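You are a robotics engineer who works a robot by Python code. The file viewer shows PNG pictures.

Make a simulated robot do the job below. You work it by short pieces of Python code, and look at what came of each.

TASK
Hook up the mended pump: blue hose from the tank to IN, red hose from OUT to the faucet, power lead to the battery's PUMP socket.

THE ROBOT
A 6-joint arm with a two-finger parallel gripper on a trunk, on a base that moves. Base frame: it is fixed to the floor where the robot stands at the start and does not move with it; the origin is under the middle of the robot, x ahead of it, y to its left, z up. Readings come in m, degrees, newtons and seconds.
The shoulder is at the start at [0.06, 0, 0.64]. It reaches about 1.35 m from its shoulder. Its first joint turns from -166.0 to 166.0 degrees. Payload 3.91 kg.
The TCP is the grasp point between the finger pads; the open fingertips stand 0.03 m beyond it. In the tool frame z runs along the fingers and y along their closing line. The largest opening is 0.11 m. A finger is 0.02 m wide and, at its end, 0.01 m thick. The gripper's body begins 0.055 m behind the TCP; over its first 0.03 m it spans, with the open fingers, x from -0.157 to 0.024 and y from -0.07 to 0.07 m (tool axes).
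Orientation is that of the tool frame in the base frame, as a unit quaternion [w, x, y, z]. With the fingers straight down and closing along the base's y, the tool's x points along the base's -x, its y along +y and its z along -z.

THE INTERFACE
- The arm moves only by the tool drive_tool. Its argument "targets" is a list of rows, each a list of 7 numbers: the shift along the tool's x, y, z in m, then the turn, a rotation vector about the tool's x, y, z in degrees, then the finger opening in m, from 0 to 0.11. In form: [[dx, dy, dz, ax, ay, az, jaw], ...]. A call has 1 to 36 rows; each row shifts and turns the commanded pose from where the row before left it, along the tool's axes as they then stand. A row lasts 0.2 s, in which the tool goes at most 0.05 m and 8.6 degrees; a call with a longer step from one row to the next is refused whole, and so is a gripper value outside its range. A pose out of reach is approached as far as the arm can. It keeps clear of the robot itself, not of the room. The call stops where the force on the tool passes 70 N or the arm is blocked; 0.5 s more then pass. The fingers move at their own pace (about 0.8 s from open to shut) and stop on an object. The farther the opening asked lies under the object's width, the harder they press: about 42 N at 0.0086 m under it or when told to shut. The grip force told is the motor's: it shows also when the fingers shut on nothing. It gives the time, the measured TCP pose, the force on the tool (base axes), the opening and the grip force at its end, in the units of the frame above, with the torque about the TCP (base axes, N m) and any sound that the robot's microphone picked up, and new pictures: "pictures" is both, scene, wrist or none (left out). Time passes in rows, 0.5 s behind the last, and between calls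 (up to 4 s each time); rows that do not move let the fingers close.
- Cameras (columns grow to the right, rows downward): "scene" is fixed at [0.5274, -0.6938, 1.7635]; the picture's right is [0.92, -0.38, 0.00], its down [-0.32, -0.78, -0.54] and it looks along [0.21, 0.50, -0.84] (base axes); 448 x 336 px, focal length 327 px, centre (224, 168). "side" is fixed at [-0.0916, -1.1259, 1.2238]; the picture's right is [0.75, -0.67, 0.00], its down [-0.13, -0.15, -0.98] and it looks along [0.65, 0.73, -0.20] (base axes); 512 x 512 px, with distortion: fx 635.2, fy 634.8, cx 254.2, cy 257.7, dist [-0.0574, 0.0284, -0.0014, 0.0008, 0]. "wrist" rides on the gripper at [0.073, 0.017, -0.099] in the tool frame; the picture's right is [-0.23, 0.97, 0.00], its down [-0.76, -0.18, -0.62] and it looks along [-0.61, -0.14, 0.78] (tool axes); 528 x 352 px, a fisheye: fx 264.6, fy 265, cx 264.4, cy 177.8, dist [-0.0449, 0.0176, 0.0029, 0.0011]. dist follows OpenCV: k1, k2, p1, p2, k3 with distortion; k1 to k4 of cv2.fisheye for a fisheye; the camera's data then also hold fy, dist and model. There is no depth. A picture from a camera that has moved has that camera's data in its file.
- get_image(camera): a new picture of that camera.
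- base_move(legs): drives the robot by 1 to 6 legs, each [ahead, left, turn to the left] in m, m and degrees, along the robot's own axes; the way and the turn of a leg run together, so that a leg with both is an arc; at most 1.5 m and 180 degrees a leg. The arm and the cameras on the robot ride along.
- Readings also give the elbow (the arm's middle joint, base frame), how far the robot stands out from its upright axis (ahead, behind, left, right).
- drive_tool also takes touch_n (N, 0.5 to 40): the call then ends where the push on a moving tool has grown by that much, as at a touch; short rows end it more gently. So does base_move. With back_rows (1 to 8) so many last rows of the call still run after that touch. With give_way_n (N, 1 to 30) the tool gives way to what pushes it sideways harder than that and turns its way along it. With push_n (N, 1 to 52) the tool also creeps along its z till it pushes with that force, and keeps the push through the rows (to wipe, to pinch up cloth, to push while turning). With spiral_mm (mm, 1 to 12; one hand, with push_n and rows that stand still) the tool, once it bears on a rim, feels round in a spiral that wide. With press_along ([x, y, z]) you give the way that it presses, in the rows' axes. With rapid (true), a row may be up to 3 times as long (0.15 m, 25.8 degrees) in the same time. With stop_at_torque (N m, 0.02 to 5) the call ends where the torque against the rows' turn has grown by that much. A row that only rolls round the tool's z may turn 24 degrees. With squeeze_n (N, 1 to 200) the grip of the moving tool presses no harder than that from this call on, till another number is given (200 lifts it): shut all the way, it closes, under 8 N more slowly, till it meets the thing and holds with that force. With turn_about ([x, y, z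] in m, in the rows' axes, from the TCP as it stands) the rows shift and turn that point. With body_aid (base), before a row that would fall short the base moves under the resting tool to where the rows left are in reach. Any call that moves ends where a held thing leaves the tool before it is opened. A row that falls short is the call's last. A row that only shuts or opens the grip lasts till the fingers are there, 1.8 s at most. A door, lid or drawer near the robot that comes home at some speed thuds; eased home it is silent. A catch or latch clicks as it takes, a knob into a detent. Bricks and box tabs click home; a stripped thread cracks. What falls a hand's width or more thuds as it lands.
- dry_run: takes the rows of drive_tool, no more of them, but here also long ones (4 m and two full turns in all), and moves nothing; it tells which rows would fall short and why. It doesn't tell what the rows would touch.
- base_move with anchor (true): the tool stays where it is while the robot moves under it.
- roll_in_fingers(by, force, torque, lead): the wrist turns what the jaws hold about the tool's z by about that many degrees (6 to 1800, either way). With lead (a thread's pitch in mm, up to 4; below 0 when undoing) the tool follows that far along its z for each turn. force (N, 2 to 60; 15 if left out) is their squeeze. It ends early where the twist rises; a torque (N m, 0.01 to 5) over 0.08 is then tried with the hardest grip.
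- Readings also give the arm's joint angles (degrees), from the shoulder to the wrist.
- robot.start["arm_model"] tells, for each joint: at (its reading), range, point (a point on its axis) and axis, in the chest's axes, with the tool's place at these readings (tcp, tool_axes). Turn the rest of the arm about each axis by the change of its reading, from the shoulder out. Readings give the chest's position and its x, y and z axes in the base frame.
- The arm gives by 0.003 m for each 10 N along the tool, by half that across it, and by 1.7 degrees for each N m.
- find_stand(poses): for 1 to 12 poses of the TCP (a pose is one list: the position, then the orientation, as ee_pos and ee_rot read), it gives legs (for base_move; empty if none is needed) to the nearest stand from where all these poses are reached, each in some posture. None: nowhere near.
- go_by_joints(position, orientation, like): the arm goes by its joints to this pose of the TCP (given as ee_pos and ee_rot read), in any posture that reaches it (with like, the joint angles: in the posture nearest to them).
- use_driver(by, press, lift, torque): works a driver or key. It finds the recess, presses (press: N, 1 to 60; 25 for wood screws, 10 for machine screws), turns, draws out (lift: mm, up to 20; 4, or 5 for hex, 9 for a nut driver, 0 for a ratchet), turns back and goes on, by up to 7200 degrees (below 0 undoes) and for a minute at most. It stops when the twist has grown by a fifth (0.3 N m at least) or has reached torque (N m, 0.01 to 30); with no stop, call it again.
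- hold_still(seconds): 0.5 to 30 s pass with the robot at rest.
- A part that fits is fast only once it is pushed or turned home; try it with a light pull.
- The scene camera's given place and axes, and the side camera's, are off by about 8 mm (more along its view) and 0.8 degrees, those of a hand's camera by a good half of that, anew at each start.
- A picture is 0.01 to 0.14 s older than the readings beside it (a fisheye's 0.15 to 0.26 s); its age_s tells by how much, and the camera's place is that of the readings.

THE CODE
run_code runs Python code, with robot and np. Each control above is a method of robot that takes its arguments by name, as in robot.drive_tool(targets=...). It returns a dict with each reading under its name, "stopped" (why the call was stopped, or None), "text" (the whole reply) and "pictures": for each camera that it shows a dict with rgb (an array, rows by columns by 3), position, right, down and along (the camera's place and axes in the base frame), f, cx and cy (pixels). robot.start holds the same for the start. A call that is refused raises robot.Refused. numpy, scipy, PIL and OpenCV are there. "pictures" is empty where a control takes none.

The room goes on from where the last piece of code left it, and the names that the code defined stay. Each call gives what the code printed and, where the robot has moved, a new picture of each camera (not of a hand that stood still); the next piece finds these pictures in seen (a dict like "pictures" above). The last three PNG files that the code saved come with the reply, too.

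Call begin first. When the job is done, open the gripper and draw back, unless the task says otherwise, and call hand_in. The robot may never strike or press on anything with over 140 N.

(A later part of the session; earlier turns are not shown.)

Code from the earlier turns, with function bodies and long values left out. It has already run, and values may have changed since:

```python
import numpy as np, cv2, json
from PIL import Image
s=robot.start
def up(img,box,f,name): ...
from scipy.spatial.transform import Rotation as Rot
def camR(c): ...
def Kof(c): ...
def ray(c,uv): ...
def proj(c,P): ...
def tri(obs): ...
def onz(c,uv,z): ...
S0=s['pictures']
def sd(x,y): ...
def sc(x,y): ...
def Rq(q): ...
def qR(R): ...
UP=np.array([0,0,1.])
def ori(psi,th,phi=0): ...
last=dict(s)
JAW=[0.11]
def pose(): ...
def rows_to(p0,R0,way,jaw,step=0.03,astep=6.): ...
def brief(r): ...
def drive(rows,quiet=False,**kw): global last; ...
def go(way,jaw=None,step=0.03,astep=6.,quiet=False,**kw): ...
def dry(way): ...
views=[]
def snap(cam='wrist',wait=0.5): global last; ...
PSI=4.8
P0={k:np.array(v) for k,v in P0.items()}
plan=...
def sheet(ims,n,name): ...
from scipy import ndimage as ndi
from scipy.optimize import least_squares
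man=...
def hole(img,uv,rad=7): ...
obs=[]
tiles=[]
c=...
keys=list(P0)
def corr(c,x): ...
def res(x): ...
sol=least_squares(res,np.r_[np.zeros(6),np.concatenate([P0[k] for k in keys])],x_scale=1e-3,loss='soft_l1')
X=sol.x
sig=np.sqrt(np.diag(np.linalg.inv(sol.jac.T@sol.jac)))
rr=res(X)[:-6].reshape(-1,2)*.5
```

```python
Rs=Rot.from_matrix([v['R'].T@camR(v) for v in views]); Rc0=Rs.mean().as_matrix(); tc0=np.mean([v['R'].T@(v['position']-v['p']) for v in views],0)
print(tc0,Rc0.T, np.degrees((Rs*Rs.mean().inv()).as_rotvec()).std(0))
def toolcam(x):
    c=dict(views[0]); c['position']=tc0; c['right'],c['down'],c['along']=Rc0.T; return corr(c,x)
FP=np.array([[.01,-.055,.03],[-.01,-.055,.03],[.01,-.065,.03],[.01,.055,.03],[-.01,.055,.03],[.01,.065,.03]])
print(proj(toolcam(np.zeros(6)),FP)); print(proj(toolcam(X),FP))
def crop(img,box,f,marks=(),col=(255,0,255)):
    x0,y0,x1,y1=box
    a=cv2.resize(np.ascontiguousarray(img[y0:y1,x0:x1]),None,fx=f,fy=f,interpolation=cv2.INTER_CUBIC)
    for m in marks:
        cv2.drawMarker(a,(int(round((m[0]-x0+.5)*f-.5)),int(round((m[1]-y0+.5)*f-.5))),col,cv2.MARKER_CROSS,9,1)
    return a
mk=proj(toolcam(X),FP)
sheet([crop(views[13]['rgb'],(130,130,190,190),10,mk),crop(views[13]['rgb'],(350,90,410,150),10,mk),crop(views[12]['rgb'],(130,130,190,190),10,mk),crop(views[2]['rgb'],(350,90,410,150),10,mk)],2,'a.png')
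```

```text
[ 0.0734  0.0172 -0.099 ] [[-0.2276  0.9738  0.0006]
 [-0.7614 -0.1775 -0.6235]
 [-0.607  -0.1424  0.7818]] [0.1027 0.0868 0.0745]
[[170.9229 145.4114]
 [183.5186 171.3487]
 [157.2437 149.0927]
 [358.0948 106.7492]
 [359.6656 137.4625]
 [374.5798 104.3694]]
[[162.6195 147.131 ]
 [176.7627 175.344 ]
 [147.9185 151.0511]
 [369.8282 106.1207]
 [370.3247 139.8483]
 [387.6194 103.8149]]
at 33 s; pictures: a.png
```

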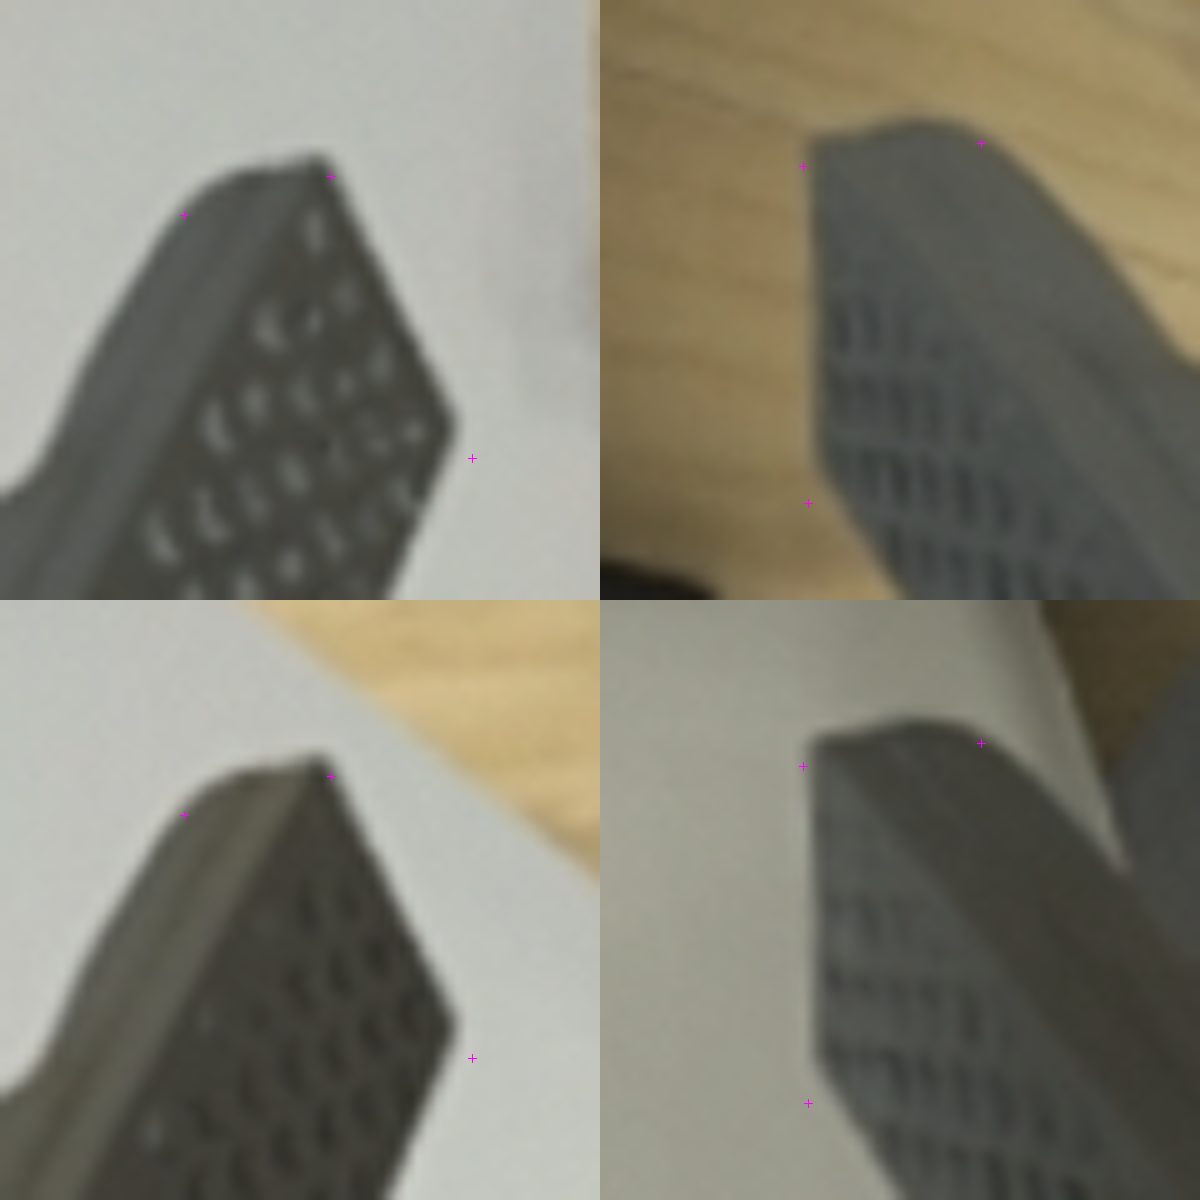

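```python
FO=np.array([[162.05,144.65],[175.55,172.05],[370.15,103.25],[371.05,136.05]])
def wc(v,x=None,dx=None):
    # wrist camera from the mean of both pose readings, with the fitted mount
    x=X if x is None else x
    Ra=camR(v)@Rc0.T; pa=v['position']-Ra@tc0
    R=Rot.from_matrix([Ra,v['R']]).mean().as_matrix(); p=(pa+v['p'])/2
    if dx is not None: p=p+dx[:3]; R=R@Rot.from_rotvec(dx[3:]).as_matrix()
    c=dict(v); c['position']=p+R@tc0; c['right'],c['down'],c['along']=(R@Rc0).T; c['pt'],c['Rt']=p,R
    return corr(c,x)
nv=14
def res2(x):
    D=x[28:].reshape(-1,6); cs=[wc(views[i],x,D[i]) for i in range(nv)]; out=[]
    for i,k,q in obs:
        j=keys.index(k); out+=list(proj(cs[i],x[6+3*j:9+3*j])[0]-q)
    h=x[27]; F=np.array([[h,-.055,.03],[-h,-.055,.03],[h,.055,.03],[-h,.055,.03]])
    return np.r_[np.array(out)/0.2,(proj(toolcam(x),F)-FO).ravel()/0.6,x[:3]/0.008,x[3:6]/0.008,(h-.01)/.0005,(D[:,:3]/.0004).ravel(),(D[:,3:]/.0012).ravel()]
sol=least_squares(res2,np.r_[X[:27],.01,np.zeros(6*nv)],x_scale=1e-3)
X=sol.x; sig=np.sqrt(np.diag(np.linalg.inv(sol.jac.T@sol.jac)))
print(X[:3],np.degrees(X[3:6]),sig[:6],X[27],sol.cost)
PORT={k:X[6+3*j:9+3*j].copy() for j,k in enumerate(keys)}
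for j,k in enumerate(keys): print(k,PORT[k],sig[6+3*j:9+3*j])
print(res2(X)[2*len(obs):2*len(obs)+8]*.6)
A=np.array([PORT[k] for k in keys]); pf=np.polyfit(A[:,1],A[:,0],1); print(np.degrees(np.arctan(pf[0])),A[:,0]-np.polyval(pf,A[:,1]))
print(X[28:].reshape(-1,6).std(0))
plan=[((0.72,-0.45,1.02),ori(30,25)),((0.70,-0.1,1.02),ori(50,20)),((0.72,0.22,0.98),ori(95,30))]
dry(plan); go(plan); c=snap(); print(last['joint angles'])
up(c['rgb'],(0,0,528,352),2,'a.png')
```

```text
[-0.0008 -0.0017  0.0154] [-0.0814  0.2085 -0.3468] [0.0002 0.0003 0.0003 0.0018 0.0009 0.0007] 0.009651204229951093 23.35418531617773
tank [0.8604 0.2087 0.8871] [0.0005 0.0003 0.0004]
in [0.8767 0.0318 0.8868] [0.0005 0.0003 0.0003]
out [ 0.8816 -0.024   0.8869] [0.0004 0.0003 0.0003]
12v [ 0.8896 -0.1177  0.887 ] [0.0005 0.0003 0.0003]
fauc [ 0.9031 -0.2731  0.887 ] [0.0004 0.0003 0.0003]
lights [ 0.9176 -0.4363  0.887 ] [0.0005 0.0003 0.0004]
pump [ 0.924  -0.5081  0.8869] [0.0006 0.0003 0.0004]
[ 0.204   0.0072  0.3103  0.1833 -0.5385  0.056  -0.7501  0.1684]
-5.04110345661782 [-0.0004  0.0003  0.0003  0.     -0.0002 -0.0001 -0.    ]
[0.0004 0.0003 0.0003 0.0003 0.0004 0.0005]
every row is in reach
t 39.8 p [0.7218, 0.2214, 0.9774] F [-0.6, 0.4, -0.2] T [-0.03, 0.0, 0.01] w 0.1099 g 0.1 stop None
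   >> joints allow a turn about the tool's z of: [260.0, -80.0]
[-10.1, 8.3, 0.0, 93.0, 30.4, 77.6, -91.2]
at 40 s; pictures: scene, wrist, side, a.png
```

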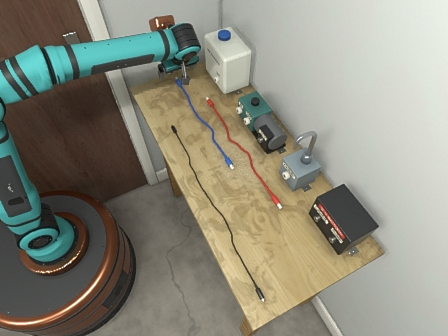

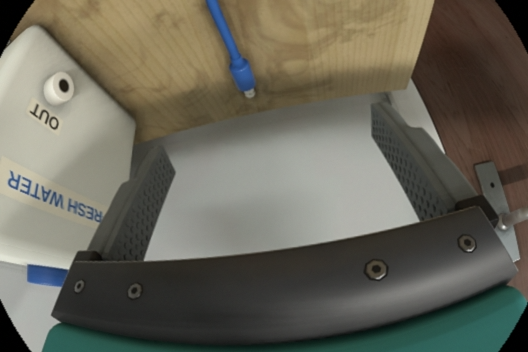

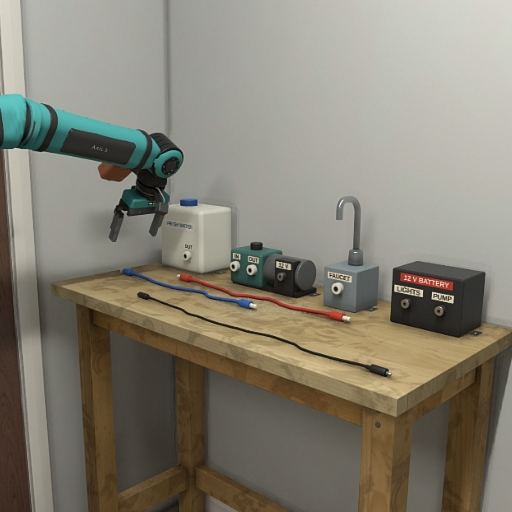

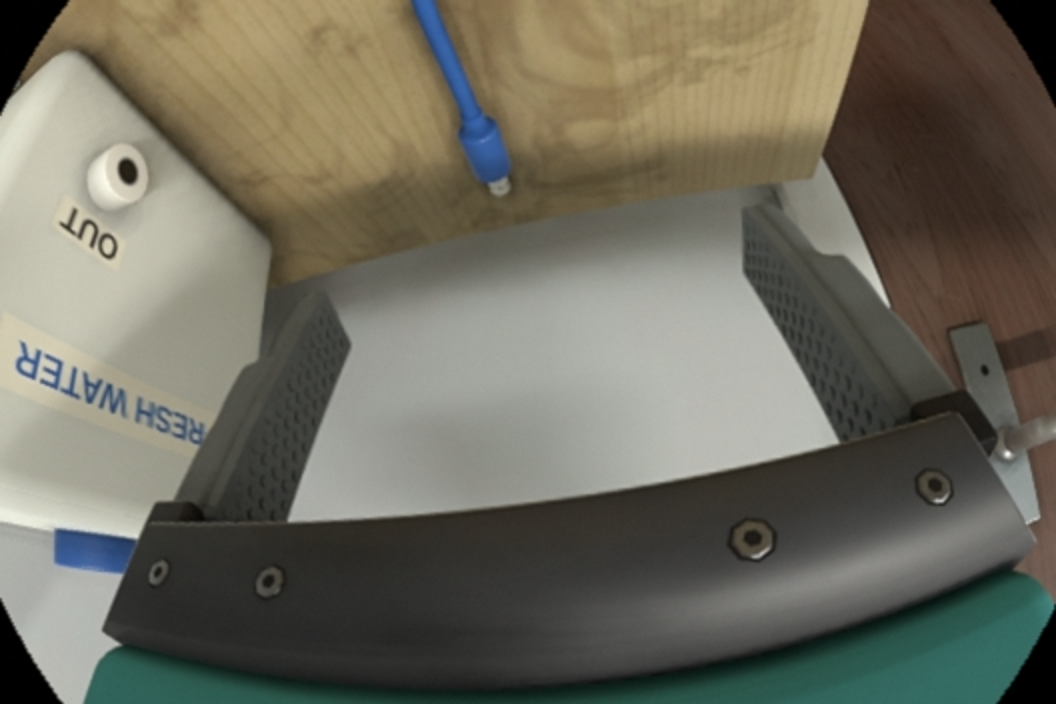

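```python
PSI=5.04
def ortho(c,ctr,z,half=0.04,res=0.00016,grid=0.01):
    n=int(2*half/res); a=(np.arange(n)-n/2+.5)*res
    xx,yy=np.meshgrid(ctr[0]-a,ctr[1]-a,indexing='ij')   # up=+x, left=+y
    uv=proj(c,np.stack([xx.ravel(),yy.ravel(),np.full(n*n,z)],1)).astype(np.float32).reshape(n,n,2)
    im=cv2.remap(c['rgb'],uv[...,0],uv[...,1],cv2.INTER_CUBIC)
    if grid:
        for gx in np.arange(np.ceil((ctr[0]-half)/grid),np.floor((ctr[0]+half)/grid)+1)*grid:
            r=int(round((ctr[0]-gx)/res+n/2-.5)); cv2.putText(im,f'{gx:.2f}',(0,r),0,.4,(0,0,0),1)
            for gy in np.arange(np.ceil((ctr[1]-half)/grid),np.floor((ctr[1]+half)/grid)+1)*grid:
                q=int(round((ctr[1]-gy)/res+n/2-.5)); cv2.drawMarker(im,(q,r),(0,255,0),cv2.MARKER_CROSS,5,1); cv2.putText(im,f'{gy:.2f}',(q-15,10),0,.4,(0,0,0),1)
    return im
c=wc(views[14])
for uv in [(407,88),(136,144),(250,117),(434,0)]: print(onz(c,uv,0.84))
sheet([ortho(wc(views[i]),(0.808,0.14),0.85) for i in (1,2,4)]+[ortho(wc(views[i]),(0.85,-0.325),0.85) for i in (9,10)]+[ortho(wc(views[14]),(0.73,0.29),0.85)],3,'a.png')
```

```text
[0.5476 0.3456 0.84  ]
[0.8963 0.3791 0.84  ]
[0.7395 0.3705 0.84  ]
[0.5594 0.219  0.84  ]
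at 40 s; pictures: a.png
```

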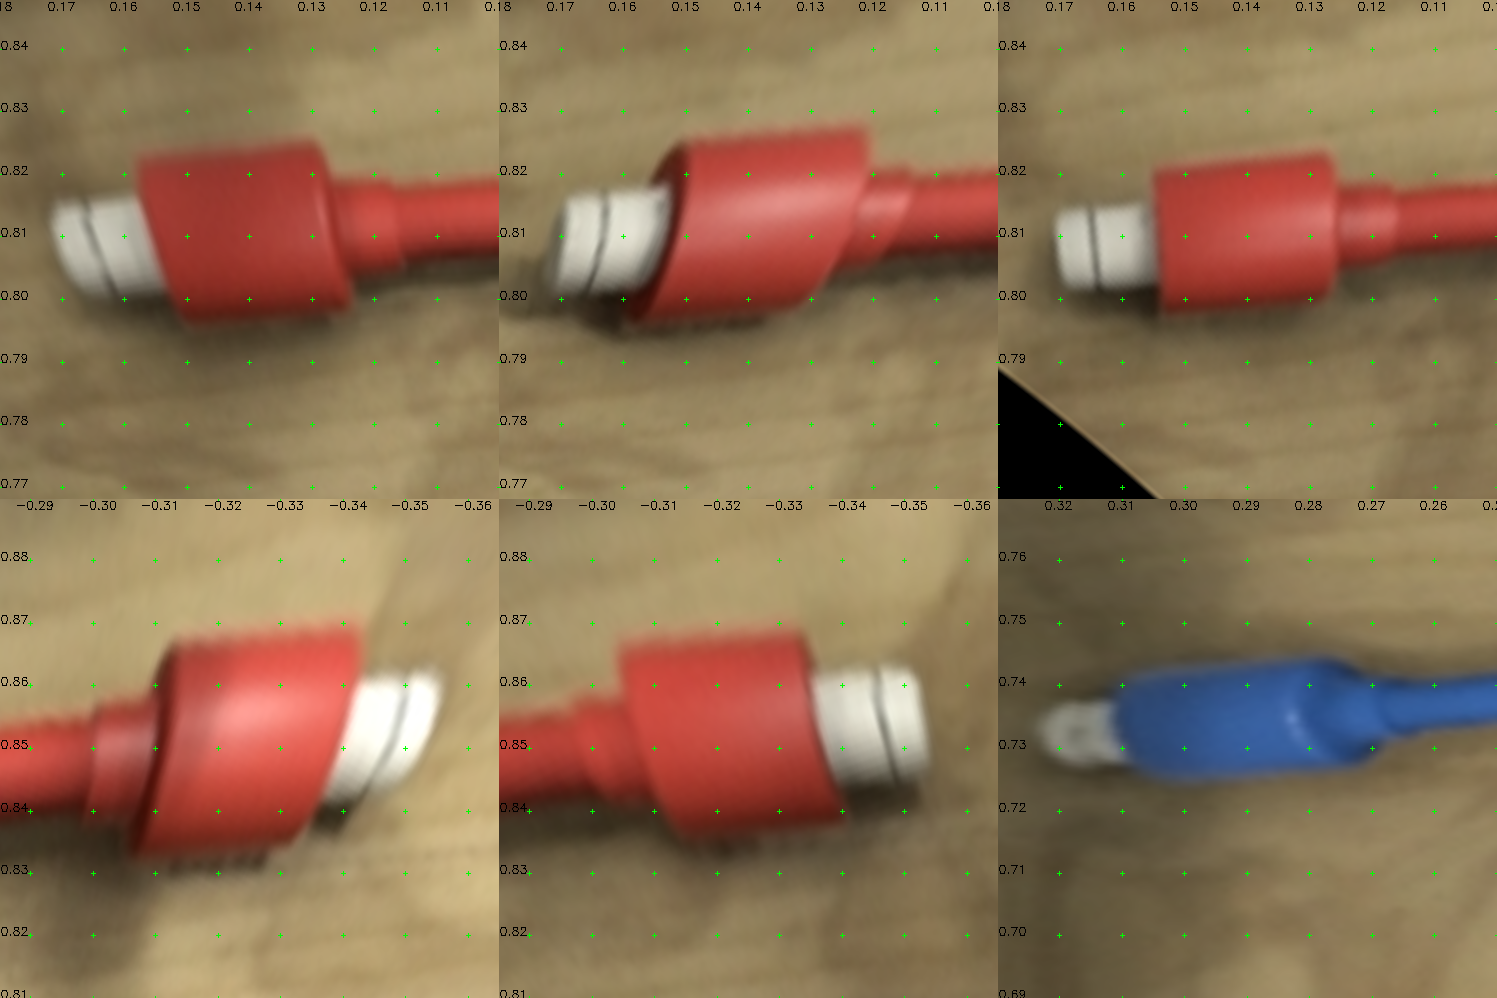

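```python
o1,d1=ray(S0['side'],(167,100)); o2,d2=ray(S0['scene'],(220,15))
t=np.linalg.solve(np.stack([d1[:2],-d2[:2]],1),(o2-o1)[:2]); print('room corner',o1+t[0]*d1,o2+t[1]*d2)
def dirv(psi,pit=0):
    p,q=np.radians([psi,pit]); return np.array([np.cos(p)*np.cos(q),np.sin(p)*np.cos(q),np.sin(q)])
HOSE=[(0,0.016,0.005),(-0.028,0,0.0086),(-0.037,-0.028,0.005)]
def circ(F,d,s,r,n=40):
    a=np.cross(d,[0.3,0.1,1.]); a/=np.linalg.norm(a); b=np.cross(d,a); t=np.linspace(0,2*np.pi,n,endpoint=False)
    return F+d*s+r*(np.outer(np.cos(t),a)+np.outer(np.sin(t),b))
def overlay(c,F,d,model=HOSE,half=45,f=8,extra=(),ctr=None):
    u=proj(c,F-d*0.008)[0] if ctr is None else ctr
    x0=int(np.clip(u[0]-half,0,c['rgb'].shape[1]-2*half)); y0=int(np.clip(u[1]-half,0,c['rgb'].shape[0]-2*half))
    a=crop(c['rgb'],(x0,y0,x0+2*half,y0+2*half),f)
    T=lambda P:np.round(((proj(c,P)-[x0,y0]+.5)*f-.5)).astype(np.int32)
    for s0,s1,r in model:
        h=cv2.convexHull(T(np.r_[circ(F,d,s0,r),circ(F,d,s1,r)])); cv2.polylines(a,[h],True,(0,255,0),1,cv2.LINE_AA)
    for P in extra: cv2.polylines(a,[T(P)],True,(255,255,0),1,cv2.LINE_AA)
    return a
CA=np.array([0.01,0,0.03])
ZT=0.842
def grasp_pose(F,psi,th,back=0.018,h=0.0015):
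    R=ori(psi,th); A=np.array([F[0],F[1],ZT+h])-dirv(psi)*back
    return A-R@CA,R
F=np.array([0.733,0.305,0.8507]); psi=95.
p,R=grasp_pose(F,psi,44,h=0.035)
go([(p-dirv(psi)*0.01,R)],jaw=0.045); c=snap()
sheet([overlay(wc(views[-1]),F,dirv(psi)),overlay(wc(views[14]),F,dirv(psi))],2,'a.png')
```

```text
room corner [0.9946 0.4762 1.3019] [0.9946 0.4762 0.9674]
t 41.7 p [0.7371, 0.265, 0.9056] F [-0.5, 0.0, -0.5] T [0.05, -0.02, -0.03] w 0.0448 g 0.0 stop None
   >> joints allow a turn about the tool's z of: [270.0, -70.0]
at 42 s; pictures: scene, wrist, side, a.png
```

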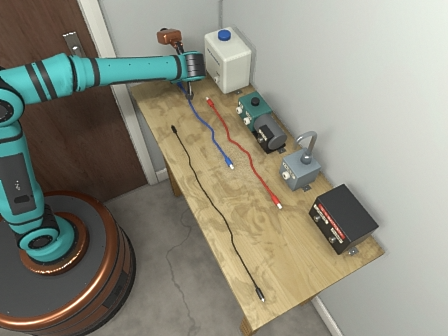

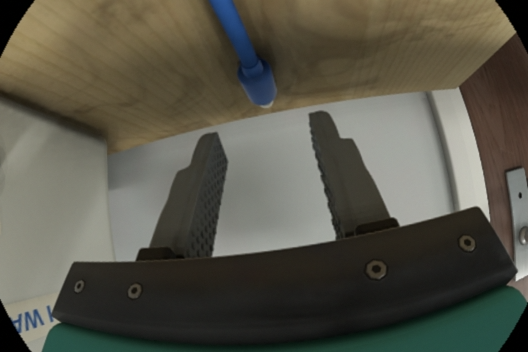

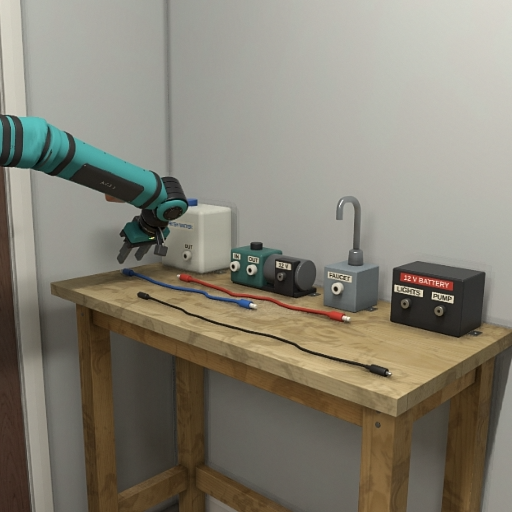

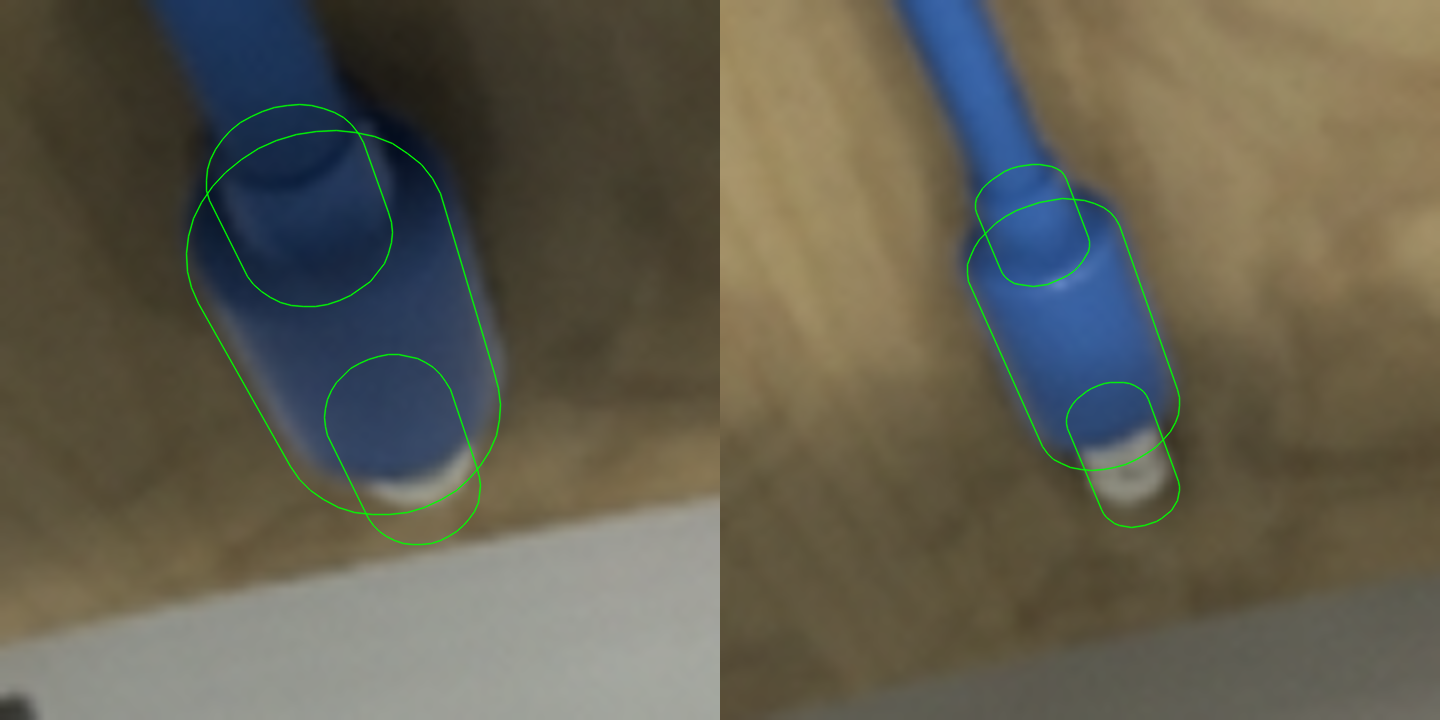

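```python
def rays_of(c,uv):
    n=cv2.fisheye.undistortPoints(uv.reshape(-1,1,2).astype(float),Kof(c),np.array(c['dist'],float))[:,0]
    d=np.c_[n,np.ones(len(n))]@camR(c).T; return d/np.linalg.norm(d,axis=1,keepdims=True)
def cyl_t(o,D,F,d,s0,s1,r):
    w=o-F; wa=w@d; Da=D@d; wp=w-wa*d; Dp=D-np.outer(Da,d)
    a=(Dp**2).sum(1); b=Dp@wp; disc=b*b-a*(wp@wp-r*r); ok=disc>0; sq=np.sqrt(np.maximum(disc,0))
    t0,t1=(-b-sq)/a,(-b+sq)/a; Da=np.where(abs(Da)<1e-9,1e-9,Da); u0,u1=(s0-wa)/Da,(s1-wa)/Da
    lo=np.maximum(t0,np.minimum(u0,u1)); hi=np.minimum(t1,np.maximum(u0,u1))
    return np.where(ok&(lo<hi),lo,np.inf)
def colscore(img,col):
    f=img.astype(float); S=f.sum(2)+10
    if col=='blue': return np.clip(((f[...,2]-f[...,0])/S+0.07)/0.2,0,1)
    if col=='red': return np.clip(((f[...,0]-f[...,1])/S-0.1)/0.2,0,1)
def prep(c,F,d,col,model=HOSE,margin=7,SS=3):
    P=np.concatenate([circ(F,d,s,r) for s0,s1,r in model[:2] for s in (s0,s1)]); u=proj(c,P)
    x0,y0=np.maximum(np.floor(u.min(0)-margin-2).astype(int),0); x1,y1=np.minimum(np.ceil(u.max(0)+margin+2).astype(int),[528,352])
    m=np.zeros((y1-y0,x1-x0),np.uint8); cv2.fillConvexPoly(m,cv2.convexHull(np.round(u-[x0,y0]).astype(np.int32)),1); m=ndi.binary_dilation(m,iterations=margin)
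    yy,xx=np.mgrid[:(y1-y0)*SS,:(x1-x0)*SS]; uv=np.stack([(xx+.5)/SS-.5+x0,(yy+.5)/SS-.5+y0],-1)
    im=c['rgb'][y0:y1,x0:x1]
    return dict(o=c['position'],D=rays_of(c,uv),sh=yy.shape,m=m,im=im,sc=colscore(im,col),SS=SS)
def rend(q,F,d,model):
    T=np.stack([cyl_t(q['o'],q['D'],F,d,*k) for k in model]+[cyl_t(q['o'],q['D'],F,d,-0.06,model[2][0],0.004)])
    hit=np.isfinite(T.min(0)); k=T.argmin(0); h,w=q['m'].shape
    f=lambda M:cv2.resize(cv2.GaussianBlur(M.reshape(q['sh']).astype(np.float32),(0,0),0.7*q['SS']),(w,h),interpolation=cv2.INTER_AREA)
    return f(hit&(k>0)),f(hit&(k==0))
def gn(fun,x,steps,it=12):
    x=np.array(x,float); steps=np.array(steps)
    for _ in range(it):
        r=fun(x); J=np.stack([(fun(x+e)-fun(x-e))/2 for e in np.diag(steps)],1)
        dx=-np.linalg.solve(J.T@J+1e-3*np.eye(len(x)),J.T@r); dx/=max(1,abs(dx).max()/6); x=x+dx*steps
        if abs(dx).max()<0.05: break
    return x,float((fun(x)**2).sum())
def fitplug(cs,F,psi,col,free=(0,1,2,3),pit=0.,model=HOSE):
    x0=np.r_[F,psi,pit,model[1][2],model[1][0]]; st=np.array([3e-4,3e-4,3e-4,1.,1.,2e-4,3e-4]); free=list(free)
    for rep in range(2):
        qs=[prep(c,x0[:3],dirv(x0[3],x0[4]),col) for c in cs]
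        def fun(y):
            x=x0.copy(); x[free]=y; m=[model[0],(x[6],0,x[5]),(x[6]-0.009,x[6],0.005)]
            return np.concatenate([(rend(q,x[:3],dirv(x[3],x[4]),m)[0]-q['sc'])[q['m']] for q in qs])
        y,cost=gn(fun,x0[free],st[free]); x0[free]=y
    return x0,cost
xr,cost=fitplug([wc(views[i]) for i in (0,1,2,3,4,5)],[0.8095,0.1545,0.85],95,'red',free=range(7)); print(xr,cost)
xr2,cost=fitplug([wc(views[i]) for i in (7,8,9,10)],[0.852,-0.337,0.85],-85,'red',free=range(7)); print(xr2,cost)
xb,cost=fitplug([wc(views[i]) for i in (1,14,15)],F,95,'blue',free=(0,1,2,3)); print(xb,cost)
sheet([overlay(wc(views[i]),xb[:3],dirv(xb[3])) for i in (15,14)]+[overlay(wc(views[i]),xr[:3],dirv(*xr[3:5])) for i in (1,4)],2,'a.png')
```

```text
[ 0.8106  0.1541  0.8485 94.8607  0.1013  0.0087 -0.0272] 182.45291551608267
[  0.8541  -0.3363   0.8482 -83.1625  -0.3823   0.0086  -0.0267] 84.90603281403257
[ 0.733   0.3008  0.8502 94.4869  0.      0.0086 -0.028 ] 89.5407536959539
at 42 s; pictures: a.png
```

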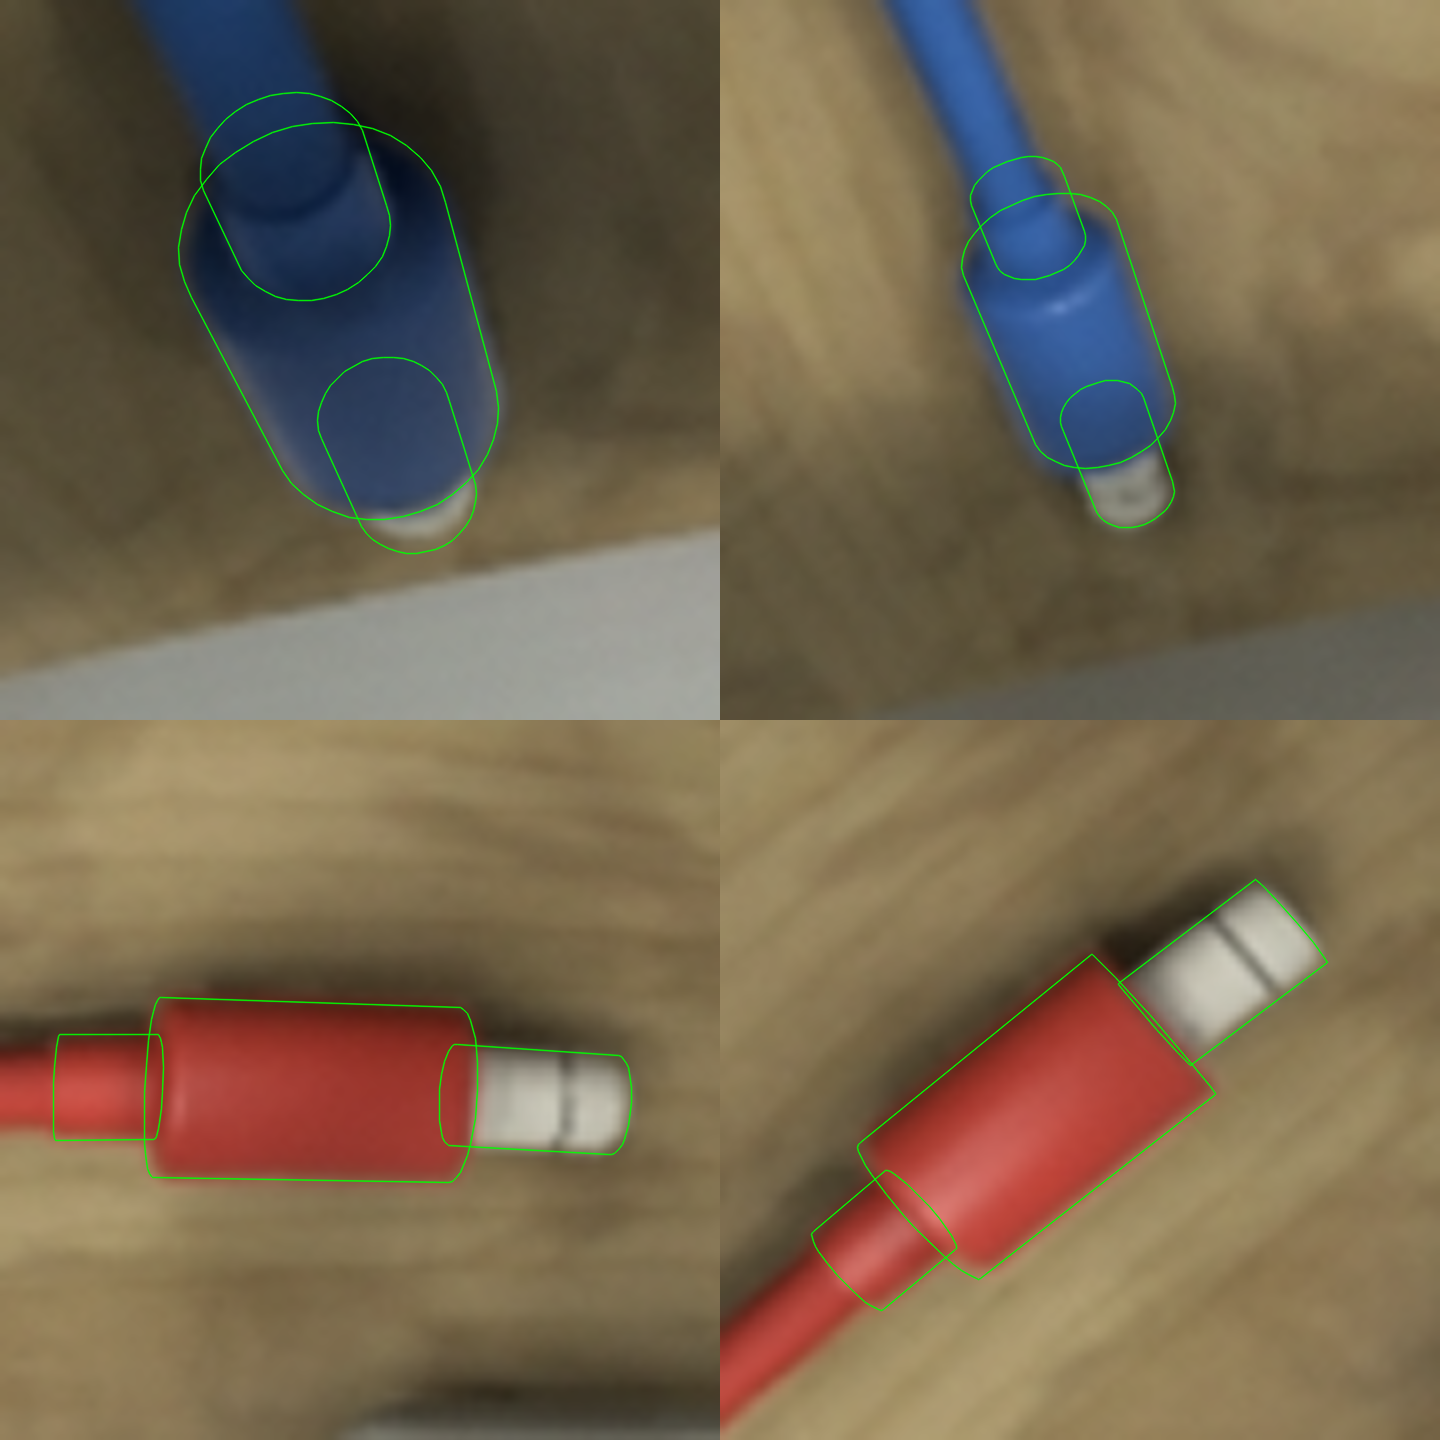

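```python
HOSE=[(0,0.016,0.005),(-0.027,0,0.0085),(-0.036,-0.027,0.005)]
ZT=0.840
xb,cost=fitplug([wc(views[i]) for i in (1,14,15)],[0.733,0.303,0.8485],95,'blue',free=(0,1,3),model=HOSE); print(xb,cost)
F=xb[:3]; psi=xb[3]
p,R=grasp_pose(F,psi,44,back=0.0175,h=0.004)
go([(p+UP*0.015,R),(p,R)],jaw=0.04,step=0.01)
r=go([(p-UP*0.007,R)],step=0.0007,touch_n=3)
pp,RR=pose(); print('corner',pp+RR@CA)
c=snap(); brief(last); cc=wc(c); print('corner',cc['pt']+cc['Rt']@CA)
Image.fromarray(overlay(cc,F,dirv(psi),HOSE,half=70,f=6)).save('a.png')
```

```text
[ 0.7332  0.303   0.8485 94.6177  0.      0.0085 -0.027 ] 129.21250480654635
t 43.5 p [0.7356, 0.2721, 0.8735] F [0.8, 0.5, -0.3] T [0.03, -0.01, 0.01] w 0.0397 g 0.1 stop None
   >> joints allow a turn about the tool's z of: [270.0, -60.0]
t 45.9 p [0.7347, 0.272, 0.8693] F [-1.8, 1.3, 2.0] T [0.06, -0.01, 0.03] w 0.0398 g 0.2 stop stopped in row 9: the force on the tool changed by as much as was asked; the commanded pose now lies on the row's line, as far along as the tool got
   >> joints allow a turn about the tool's z of: [270.0, -60.0]
   >> stopped in row 9: the force on the tool changed by as much as was asked; the commanded pose now lies on the row's line, as far along as the tool got
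corner [0.7336 0.2858 0.8408]
t 46.4 p [0.7347, 0.272, 0.8693] F [-2.4, 0.5, 1.6] T [0.11, -0.01, 0.08] w 0.0398 g 0.1 stop None
   >> mean force: [-1.64, 1.19, 2.29]
corner [0.7331 0.2861 0.8405]
at 46 s; pictures: scene, wrist, side, a.png
```

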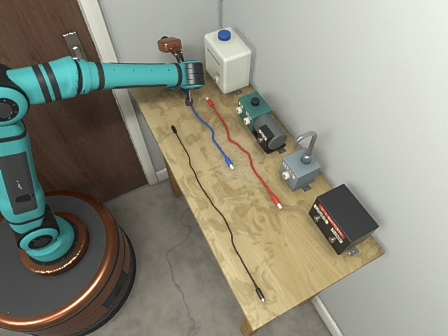

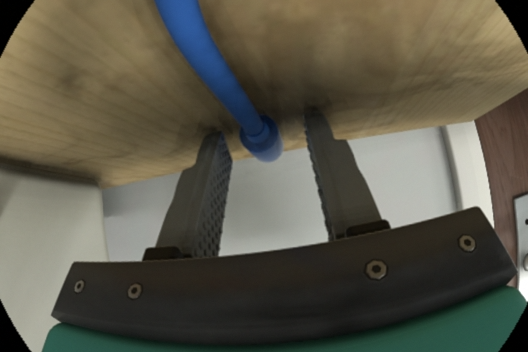

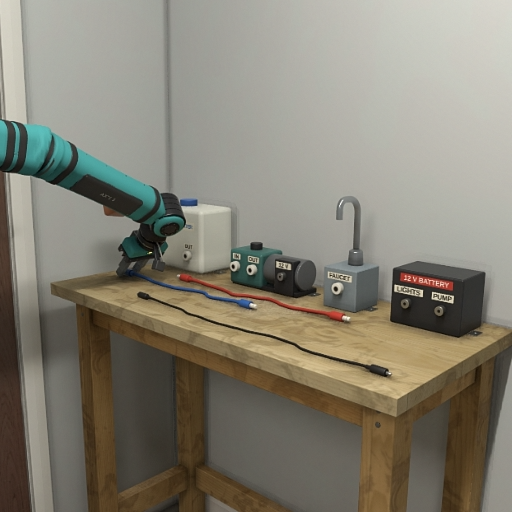

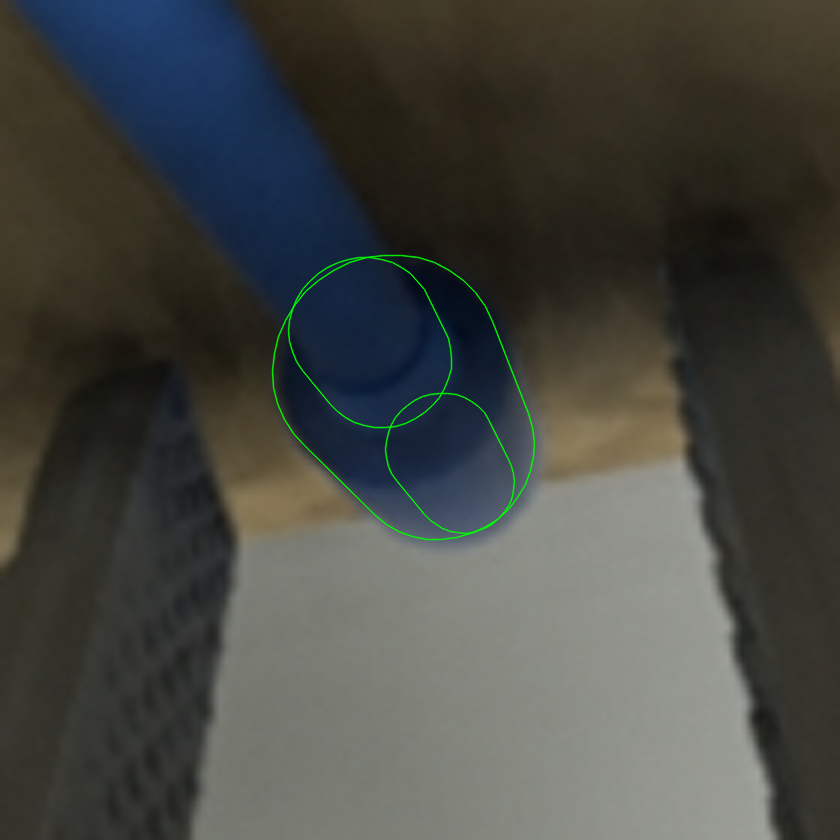

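```python
def rel(dp,step=0.01,jaw=None,still=0,**kw):
    if jaw is not None: JAW[0]=jaw
    p,R=pose(); dp=np.array(dp,float); n=max(1,int(np.ceil(np.linalg.norm(dp)/step-1e-6)))
    return drive([list(map(float,R.T@dp/n))+[0,0,0,JAW[0]]]*n+[[0,0,0,0,0,0,JAW[0]]]*still,**kw)
def grip(j,n=2,**kw):
    JAW[0]=j; return drive([[0,0,0,0,0,0,j]]*n,**kw)
rel(UP*0.0012)
grip(0.024); grip(0.0,4)
c=snap(); cg=wc(c); brief(last)
def inhand(c,F0,psi,col,free=(0,1,2),model=None):
    x,cost=fitplug([c],F0,psi,col,free=free,model=model or HOSE); return x,cost
Ft=cg['Rt'].T@(F-cg['pt']); dt=cg['Rt'].T@dirv(psi); print(Ft,dt)
rel(UP*0.04-dirv(psi)*0.02,step=0.012)
c=snap(); cc=wc(c); brief(last)
Ft[1]=0; dt[1]=0; dt/=np.linalg.norm(dt)
sheet([overlay(k,k['pt']+k['Rt']@Ft,k['Rt']@dt,HOSE,half=50,f=7) for k in (cg,cc)],2,'a.png')
```

```text
t 46.8 p [0.7363, 0.2712, 0.8684] F [-0.6, -0.4, 0.6] T [-0.01, -0.02, -0.03] w 0.0399 g 0.1 stop None
   >> joints allow a turn about the tool's z of: [270.0, -60.0]
t 47.5 p [0.7344, 0.2711, 0.8703] F [-0.4, 0.0, -1.0] T [-0.02, -0.01, -0.02] w 0.0237 g 0.1 stop None
   >> mean force: [0.23, -0.12, 0.05]
   >> joints allow a turn about the tool's z of: [270.0, -60.0]
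t 49.2 p [0.734, 0.2711, 0.87] F [-0.6, 0.7, 2.0] T [0.03, -0.01, -0.03] w 0.0165 g 42.5 stop None
   >> mean force: [0.06, 0.11, 0.52]
   >> joints allow a turn about the tool's z of: [270.0, -60.0]
t 49.7 p [0.7343, 0.2709, 0.87] F [-0.4, 0.8, 1.9] T [-0.02, 0.01, -0.02] w 0.0165 g 41.8 stop None
   >> mean force: [-0.97, 0.72, 1.75]
[-0.0076 -0.0014  0.0366] [-0.7168  0.0009  0.6972]
t 51.0 p [0.7371, 0.252, 0.9094] F [-0.5, 0.0, -0.7] T [0.0, 0.02, 0.01] w 0.0165 g 42.4 stop None
   >> joints allow a turn about the tool's z of: [270.0, -70.0]
t 51.5 p [0.7371, 0.2522, 0.9092] F [-0.1, 0.1, -1.0] T [0.0, 0.0, -0.02] w 0.0165 g 42.2 stop None
   >> mean force: [0.06, -0.1, -0.23]
at 51 s; pictures: scene, wrist, side, a.png
```

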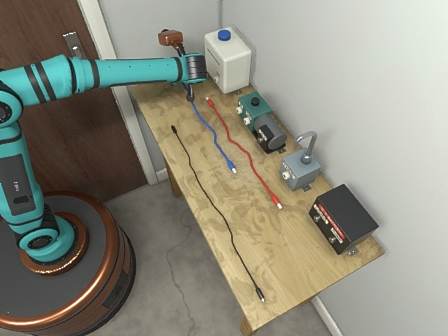

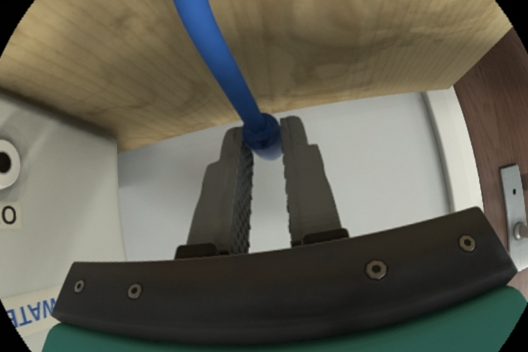

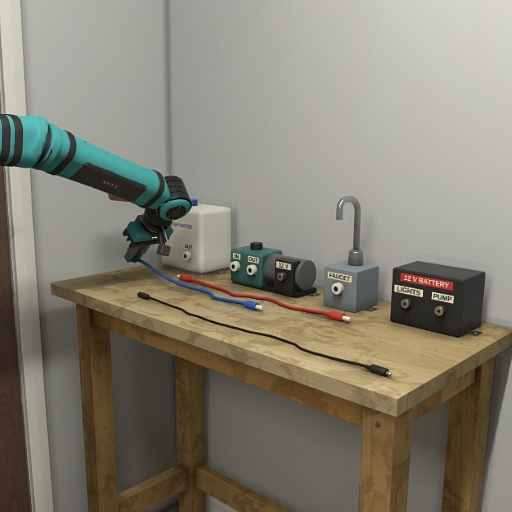

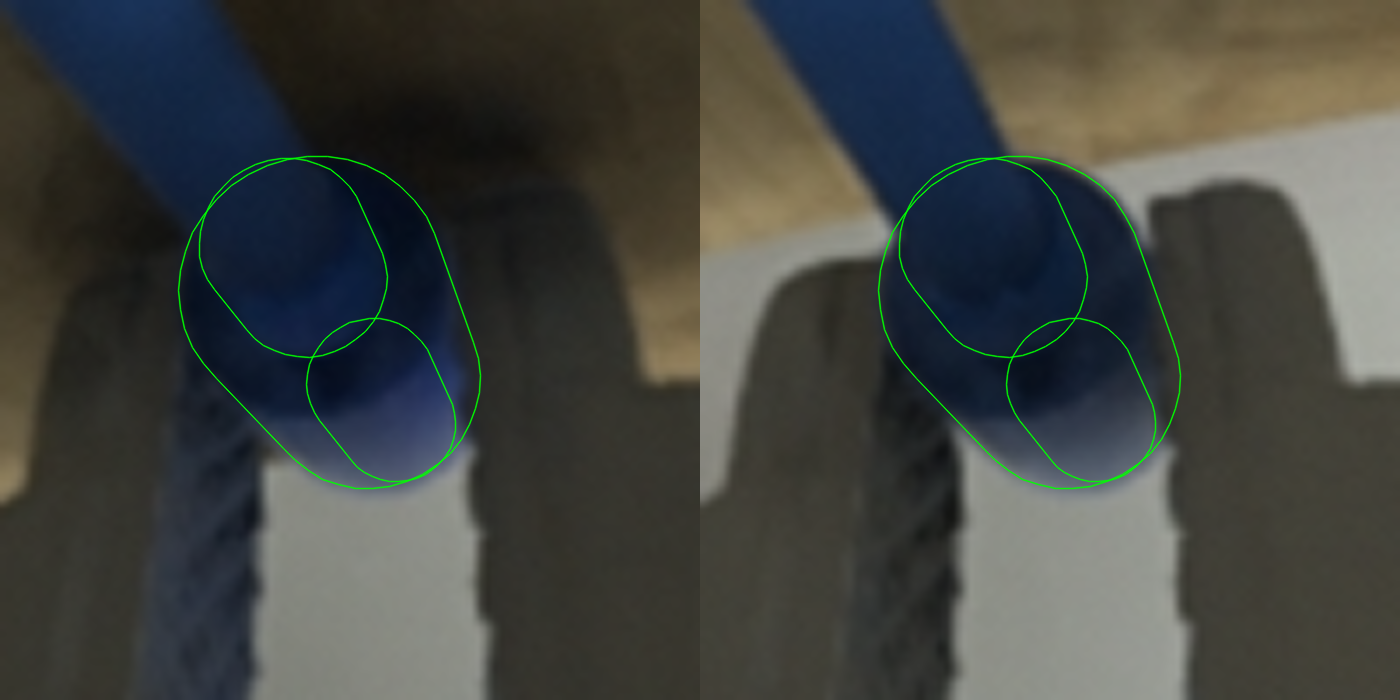

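```python
HELD={'F':Ft.copy(),'d':dt.copy()}
def plug_pose(Fw,psi,phi=0):
    th=np.degrees(np.arctan2(HELD['d'][2],-HELD['d'][0])); R=ori(psi,th,phi)
    return np.array(Fw)-R@HELD['F'],R
def plug_now(c): return c['pt']+c['Rt']@HELD['F'],c['Rt']@HELD['d']
DN=dirv(PSI); LAT=np.cross(UP,DN)
way=[plug_pose((0.76,0.28,0.895),60),plug_pose((0.79,0.24,0.895),25),plug_pose(PORT['tank']-DN*0.045,PSI)]
dry(way); go(way,step=0.012,astep=4)
c=snap(); cc=wc(c); brief(last)
def portfit(c,k,rad=7):
    u=proj(c,PORT[k])[0]; return u
def show_ins(c,k,model=None,rp=(0.005,0.012),f=8):
    Fw,d=plug_now(c); e=Fw+d*(model or HOSE)[0][1]-PORT[k]
    print('tip rel port: along %.4f lat %.4f up %.4f'%(e@DN,e@LAT,e[2]),'axis lat/up deg',np.degrees([d@LAT,d[2]]))
    return overlay(c,Fw,d,model or HOSE,half=50,f=f,extra=[circ(PORT[k],DN,0,r) for r in rp])
Image.fromarray(show_ins(cc,'tank')).save('a.png')
```

```text
every row is in reach
t 56.6 p [0.7849, 0.2031, 0.908] F [-0.3, -0.2, -0.6] T [-0.01, -0.02, 0.07] w 0.0165 g 41.7 stop None
   >> joints allow a turn about the tool's z of: [140.0, -200.0]
t 57.2 p [0.7854, 0.2027, 0.9085] F [0.3, -1.4, 0.0] T [-0.08, -0.04, 0.07] w 0.0165 g 41.9 stop None
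   >> mean force: [0.27, -0.47, -0.32]
tip rel port: along -0.0285 lat 0.0006 up 0.0005 axis lat/up deg [0.4001 0.0709]
at 57 s; pictures: scene, wrist, side, a.png
```

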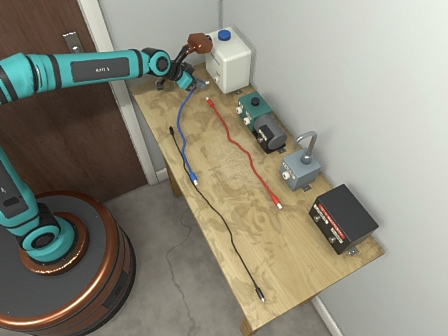

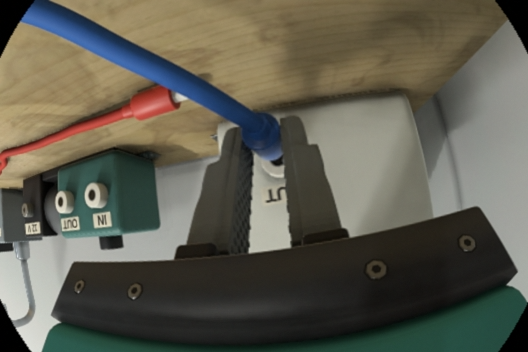

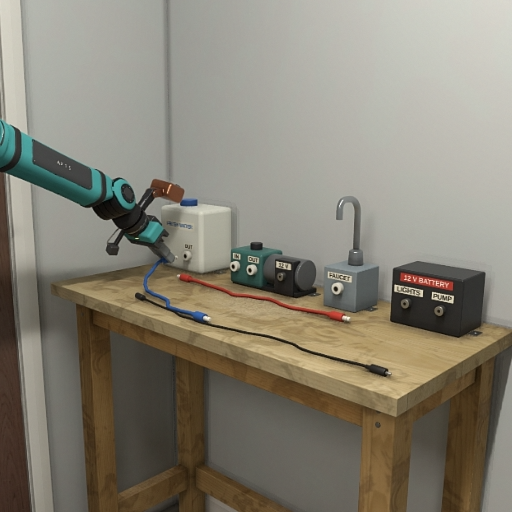

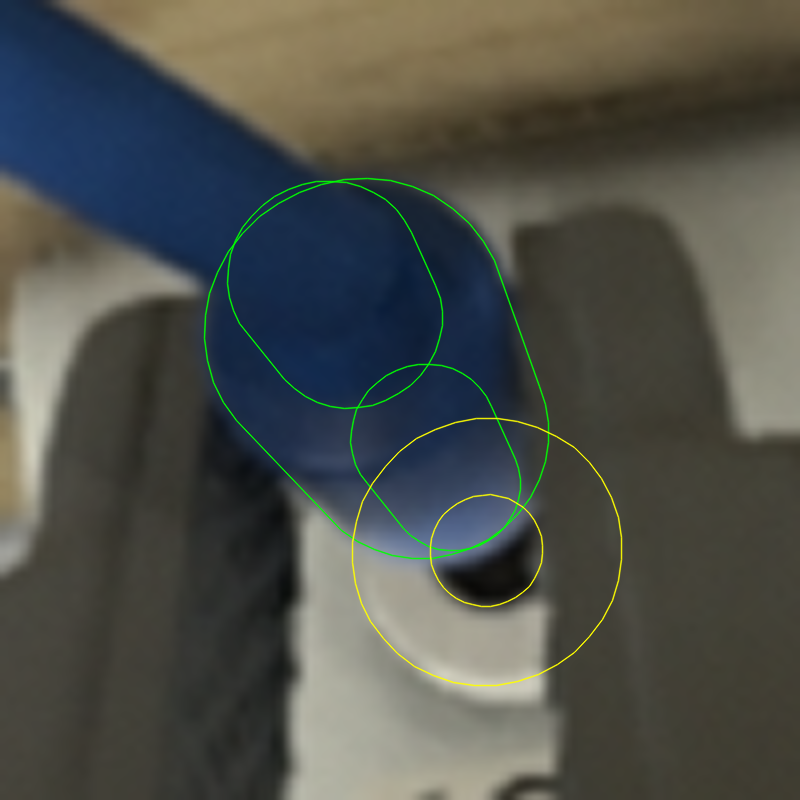

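```python
def where(k,model=None):
    c=snap(); cc=wc(c); Fw,d=plug_now(cc); e=Fw+d*(model or HOSE)[0][1]-PORT[k]
    print('tip rel port: along %.4f lat %.4f up %.4f'%(e@DN,e@LAT,e[2]),'| F',last['text'].split('mean force:')[-1].split('\n')[0],'T',last['wrist_torque'])
    return cc,e
rel(DN*0.023-LAT*0.0005-UP*0.0007,step=0.005)
cc,e=where('tank')
r=rel(DN*0.022,step=0.001,touch_n=6)
cc,e=where('tank')
Image.fromarray(show_ins(cc,'tank')).save('a.png')
```

```text
t 62.8 p [0.8082, 0.2036, 0.9079] F [0.1, 1.2, 0.4] T [0.02, -0.02, 0.01] w 0.0165 g 42.1 stop None
   >> joints allow a turn about the tool's z of: [140.0, -200.0]
tip rel port: along -0.0062 lat -0.0004 up -0.0007 | F  [-0.42, -0.52, -0.42] T [0.01, -0.02, 0.05]
t 67.7 p [0.8227, 0.2036, 0.908] F [3.0, -0.4, 1.4] T [0.0, -0.13, 0.01] w 0.0165 g 41.9 stop stopped in row 18: the force on the tool changed by as much as was asked; the commanded pose now lies on the row's line, as far along as the tool got
   >> joints allow a turn about the tool's z of: [140.0, -200.0]
   >> stopped in row 18: the force on the tool changed by as much as was asked; the commanded pose now lies on the row's line, as far along as the tool got
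tip rel port: along 0.0093 lat -0.0004 up 0.0002 | F  [2.63, -0.67, 0.81] T [-0.04, -0.13, 0.03]
tip rel port: along 0.0093 lat -0.0004 up 0.0002 axis lat/up deg [0.2987 0.3558]
at 68 s; pictures: scene, wrist, side, a.png
```

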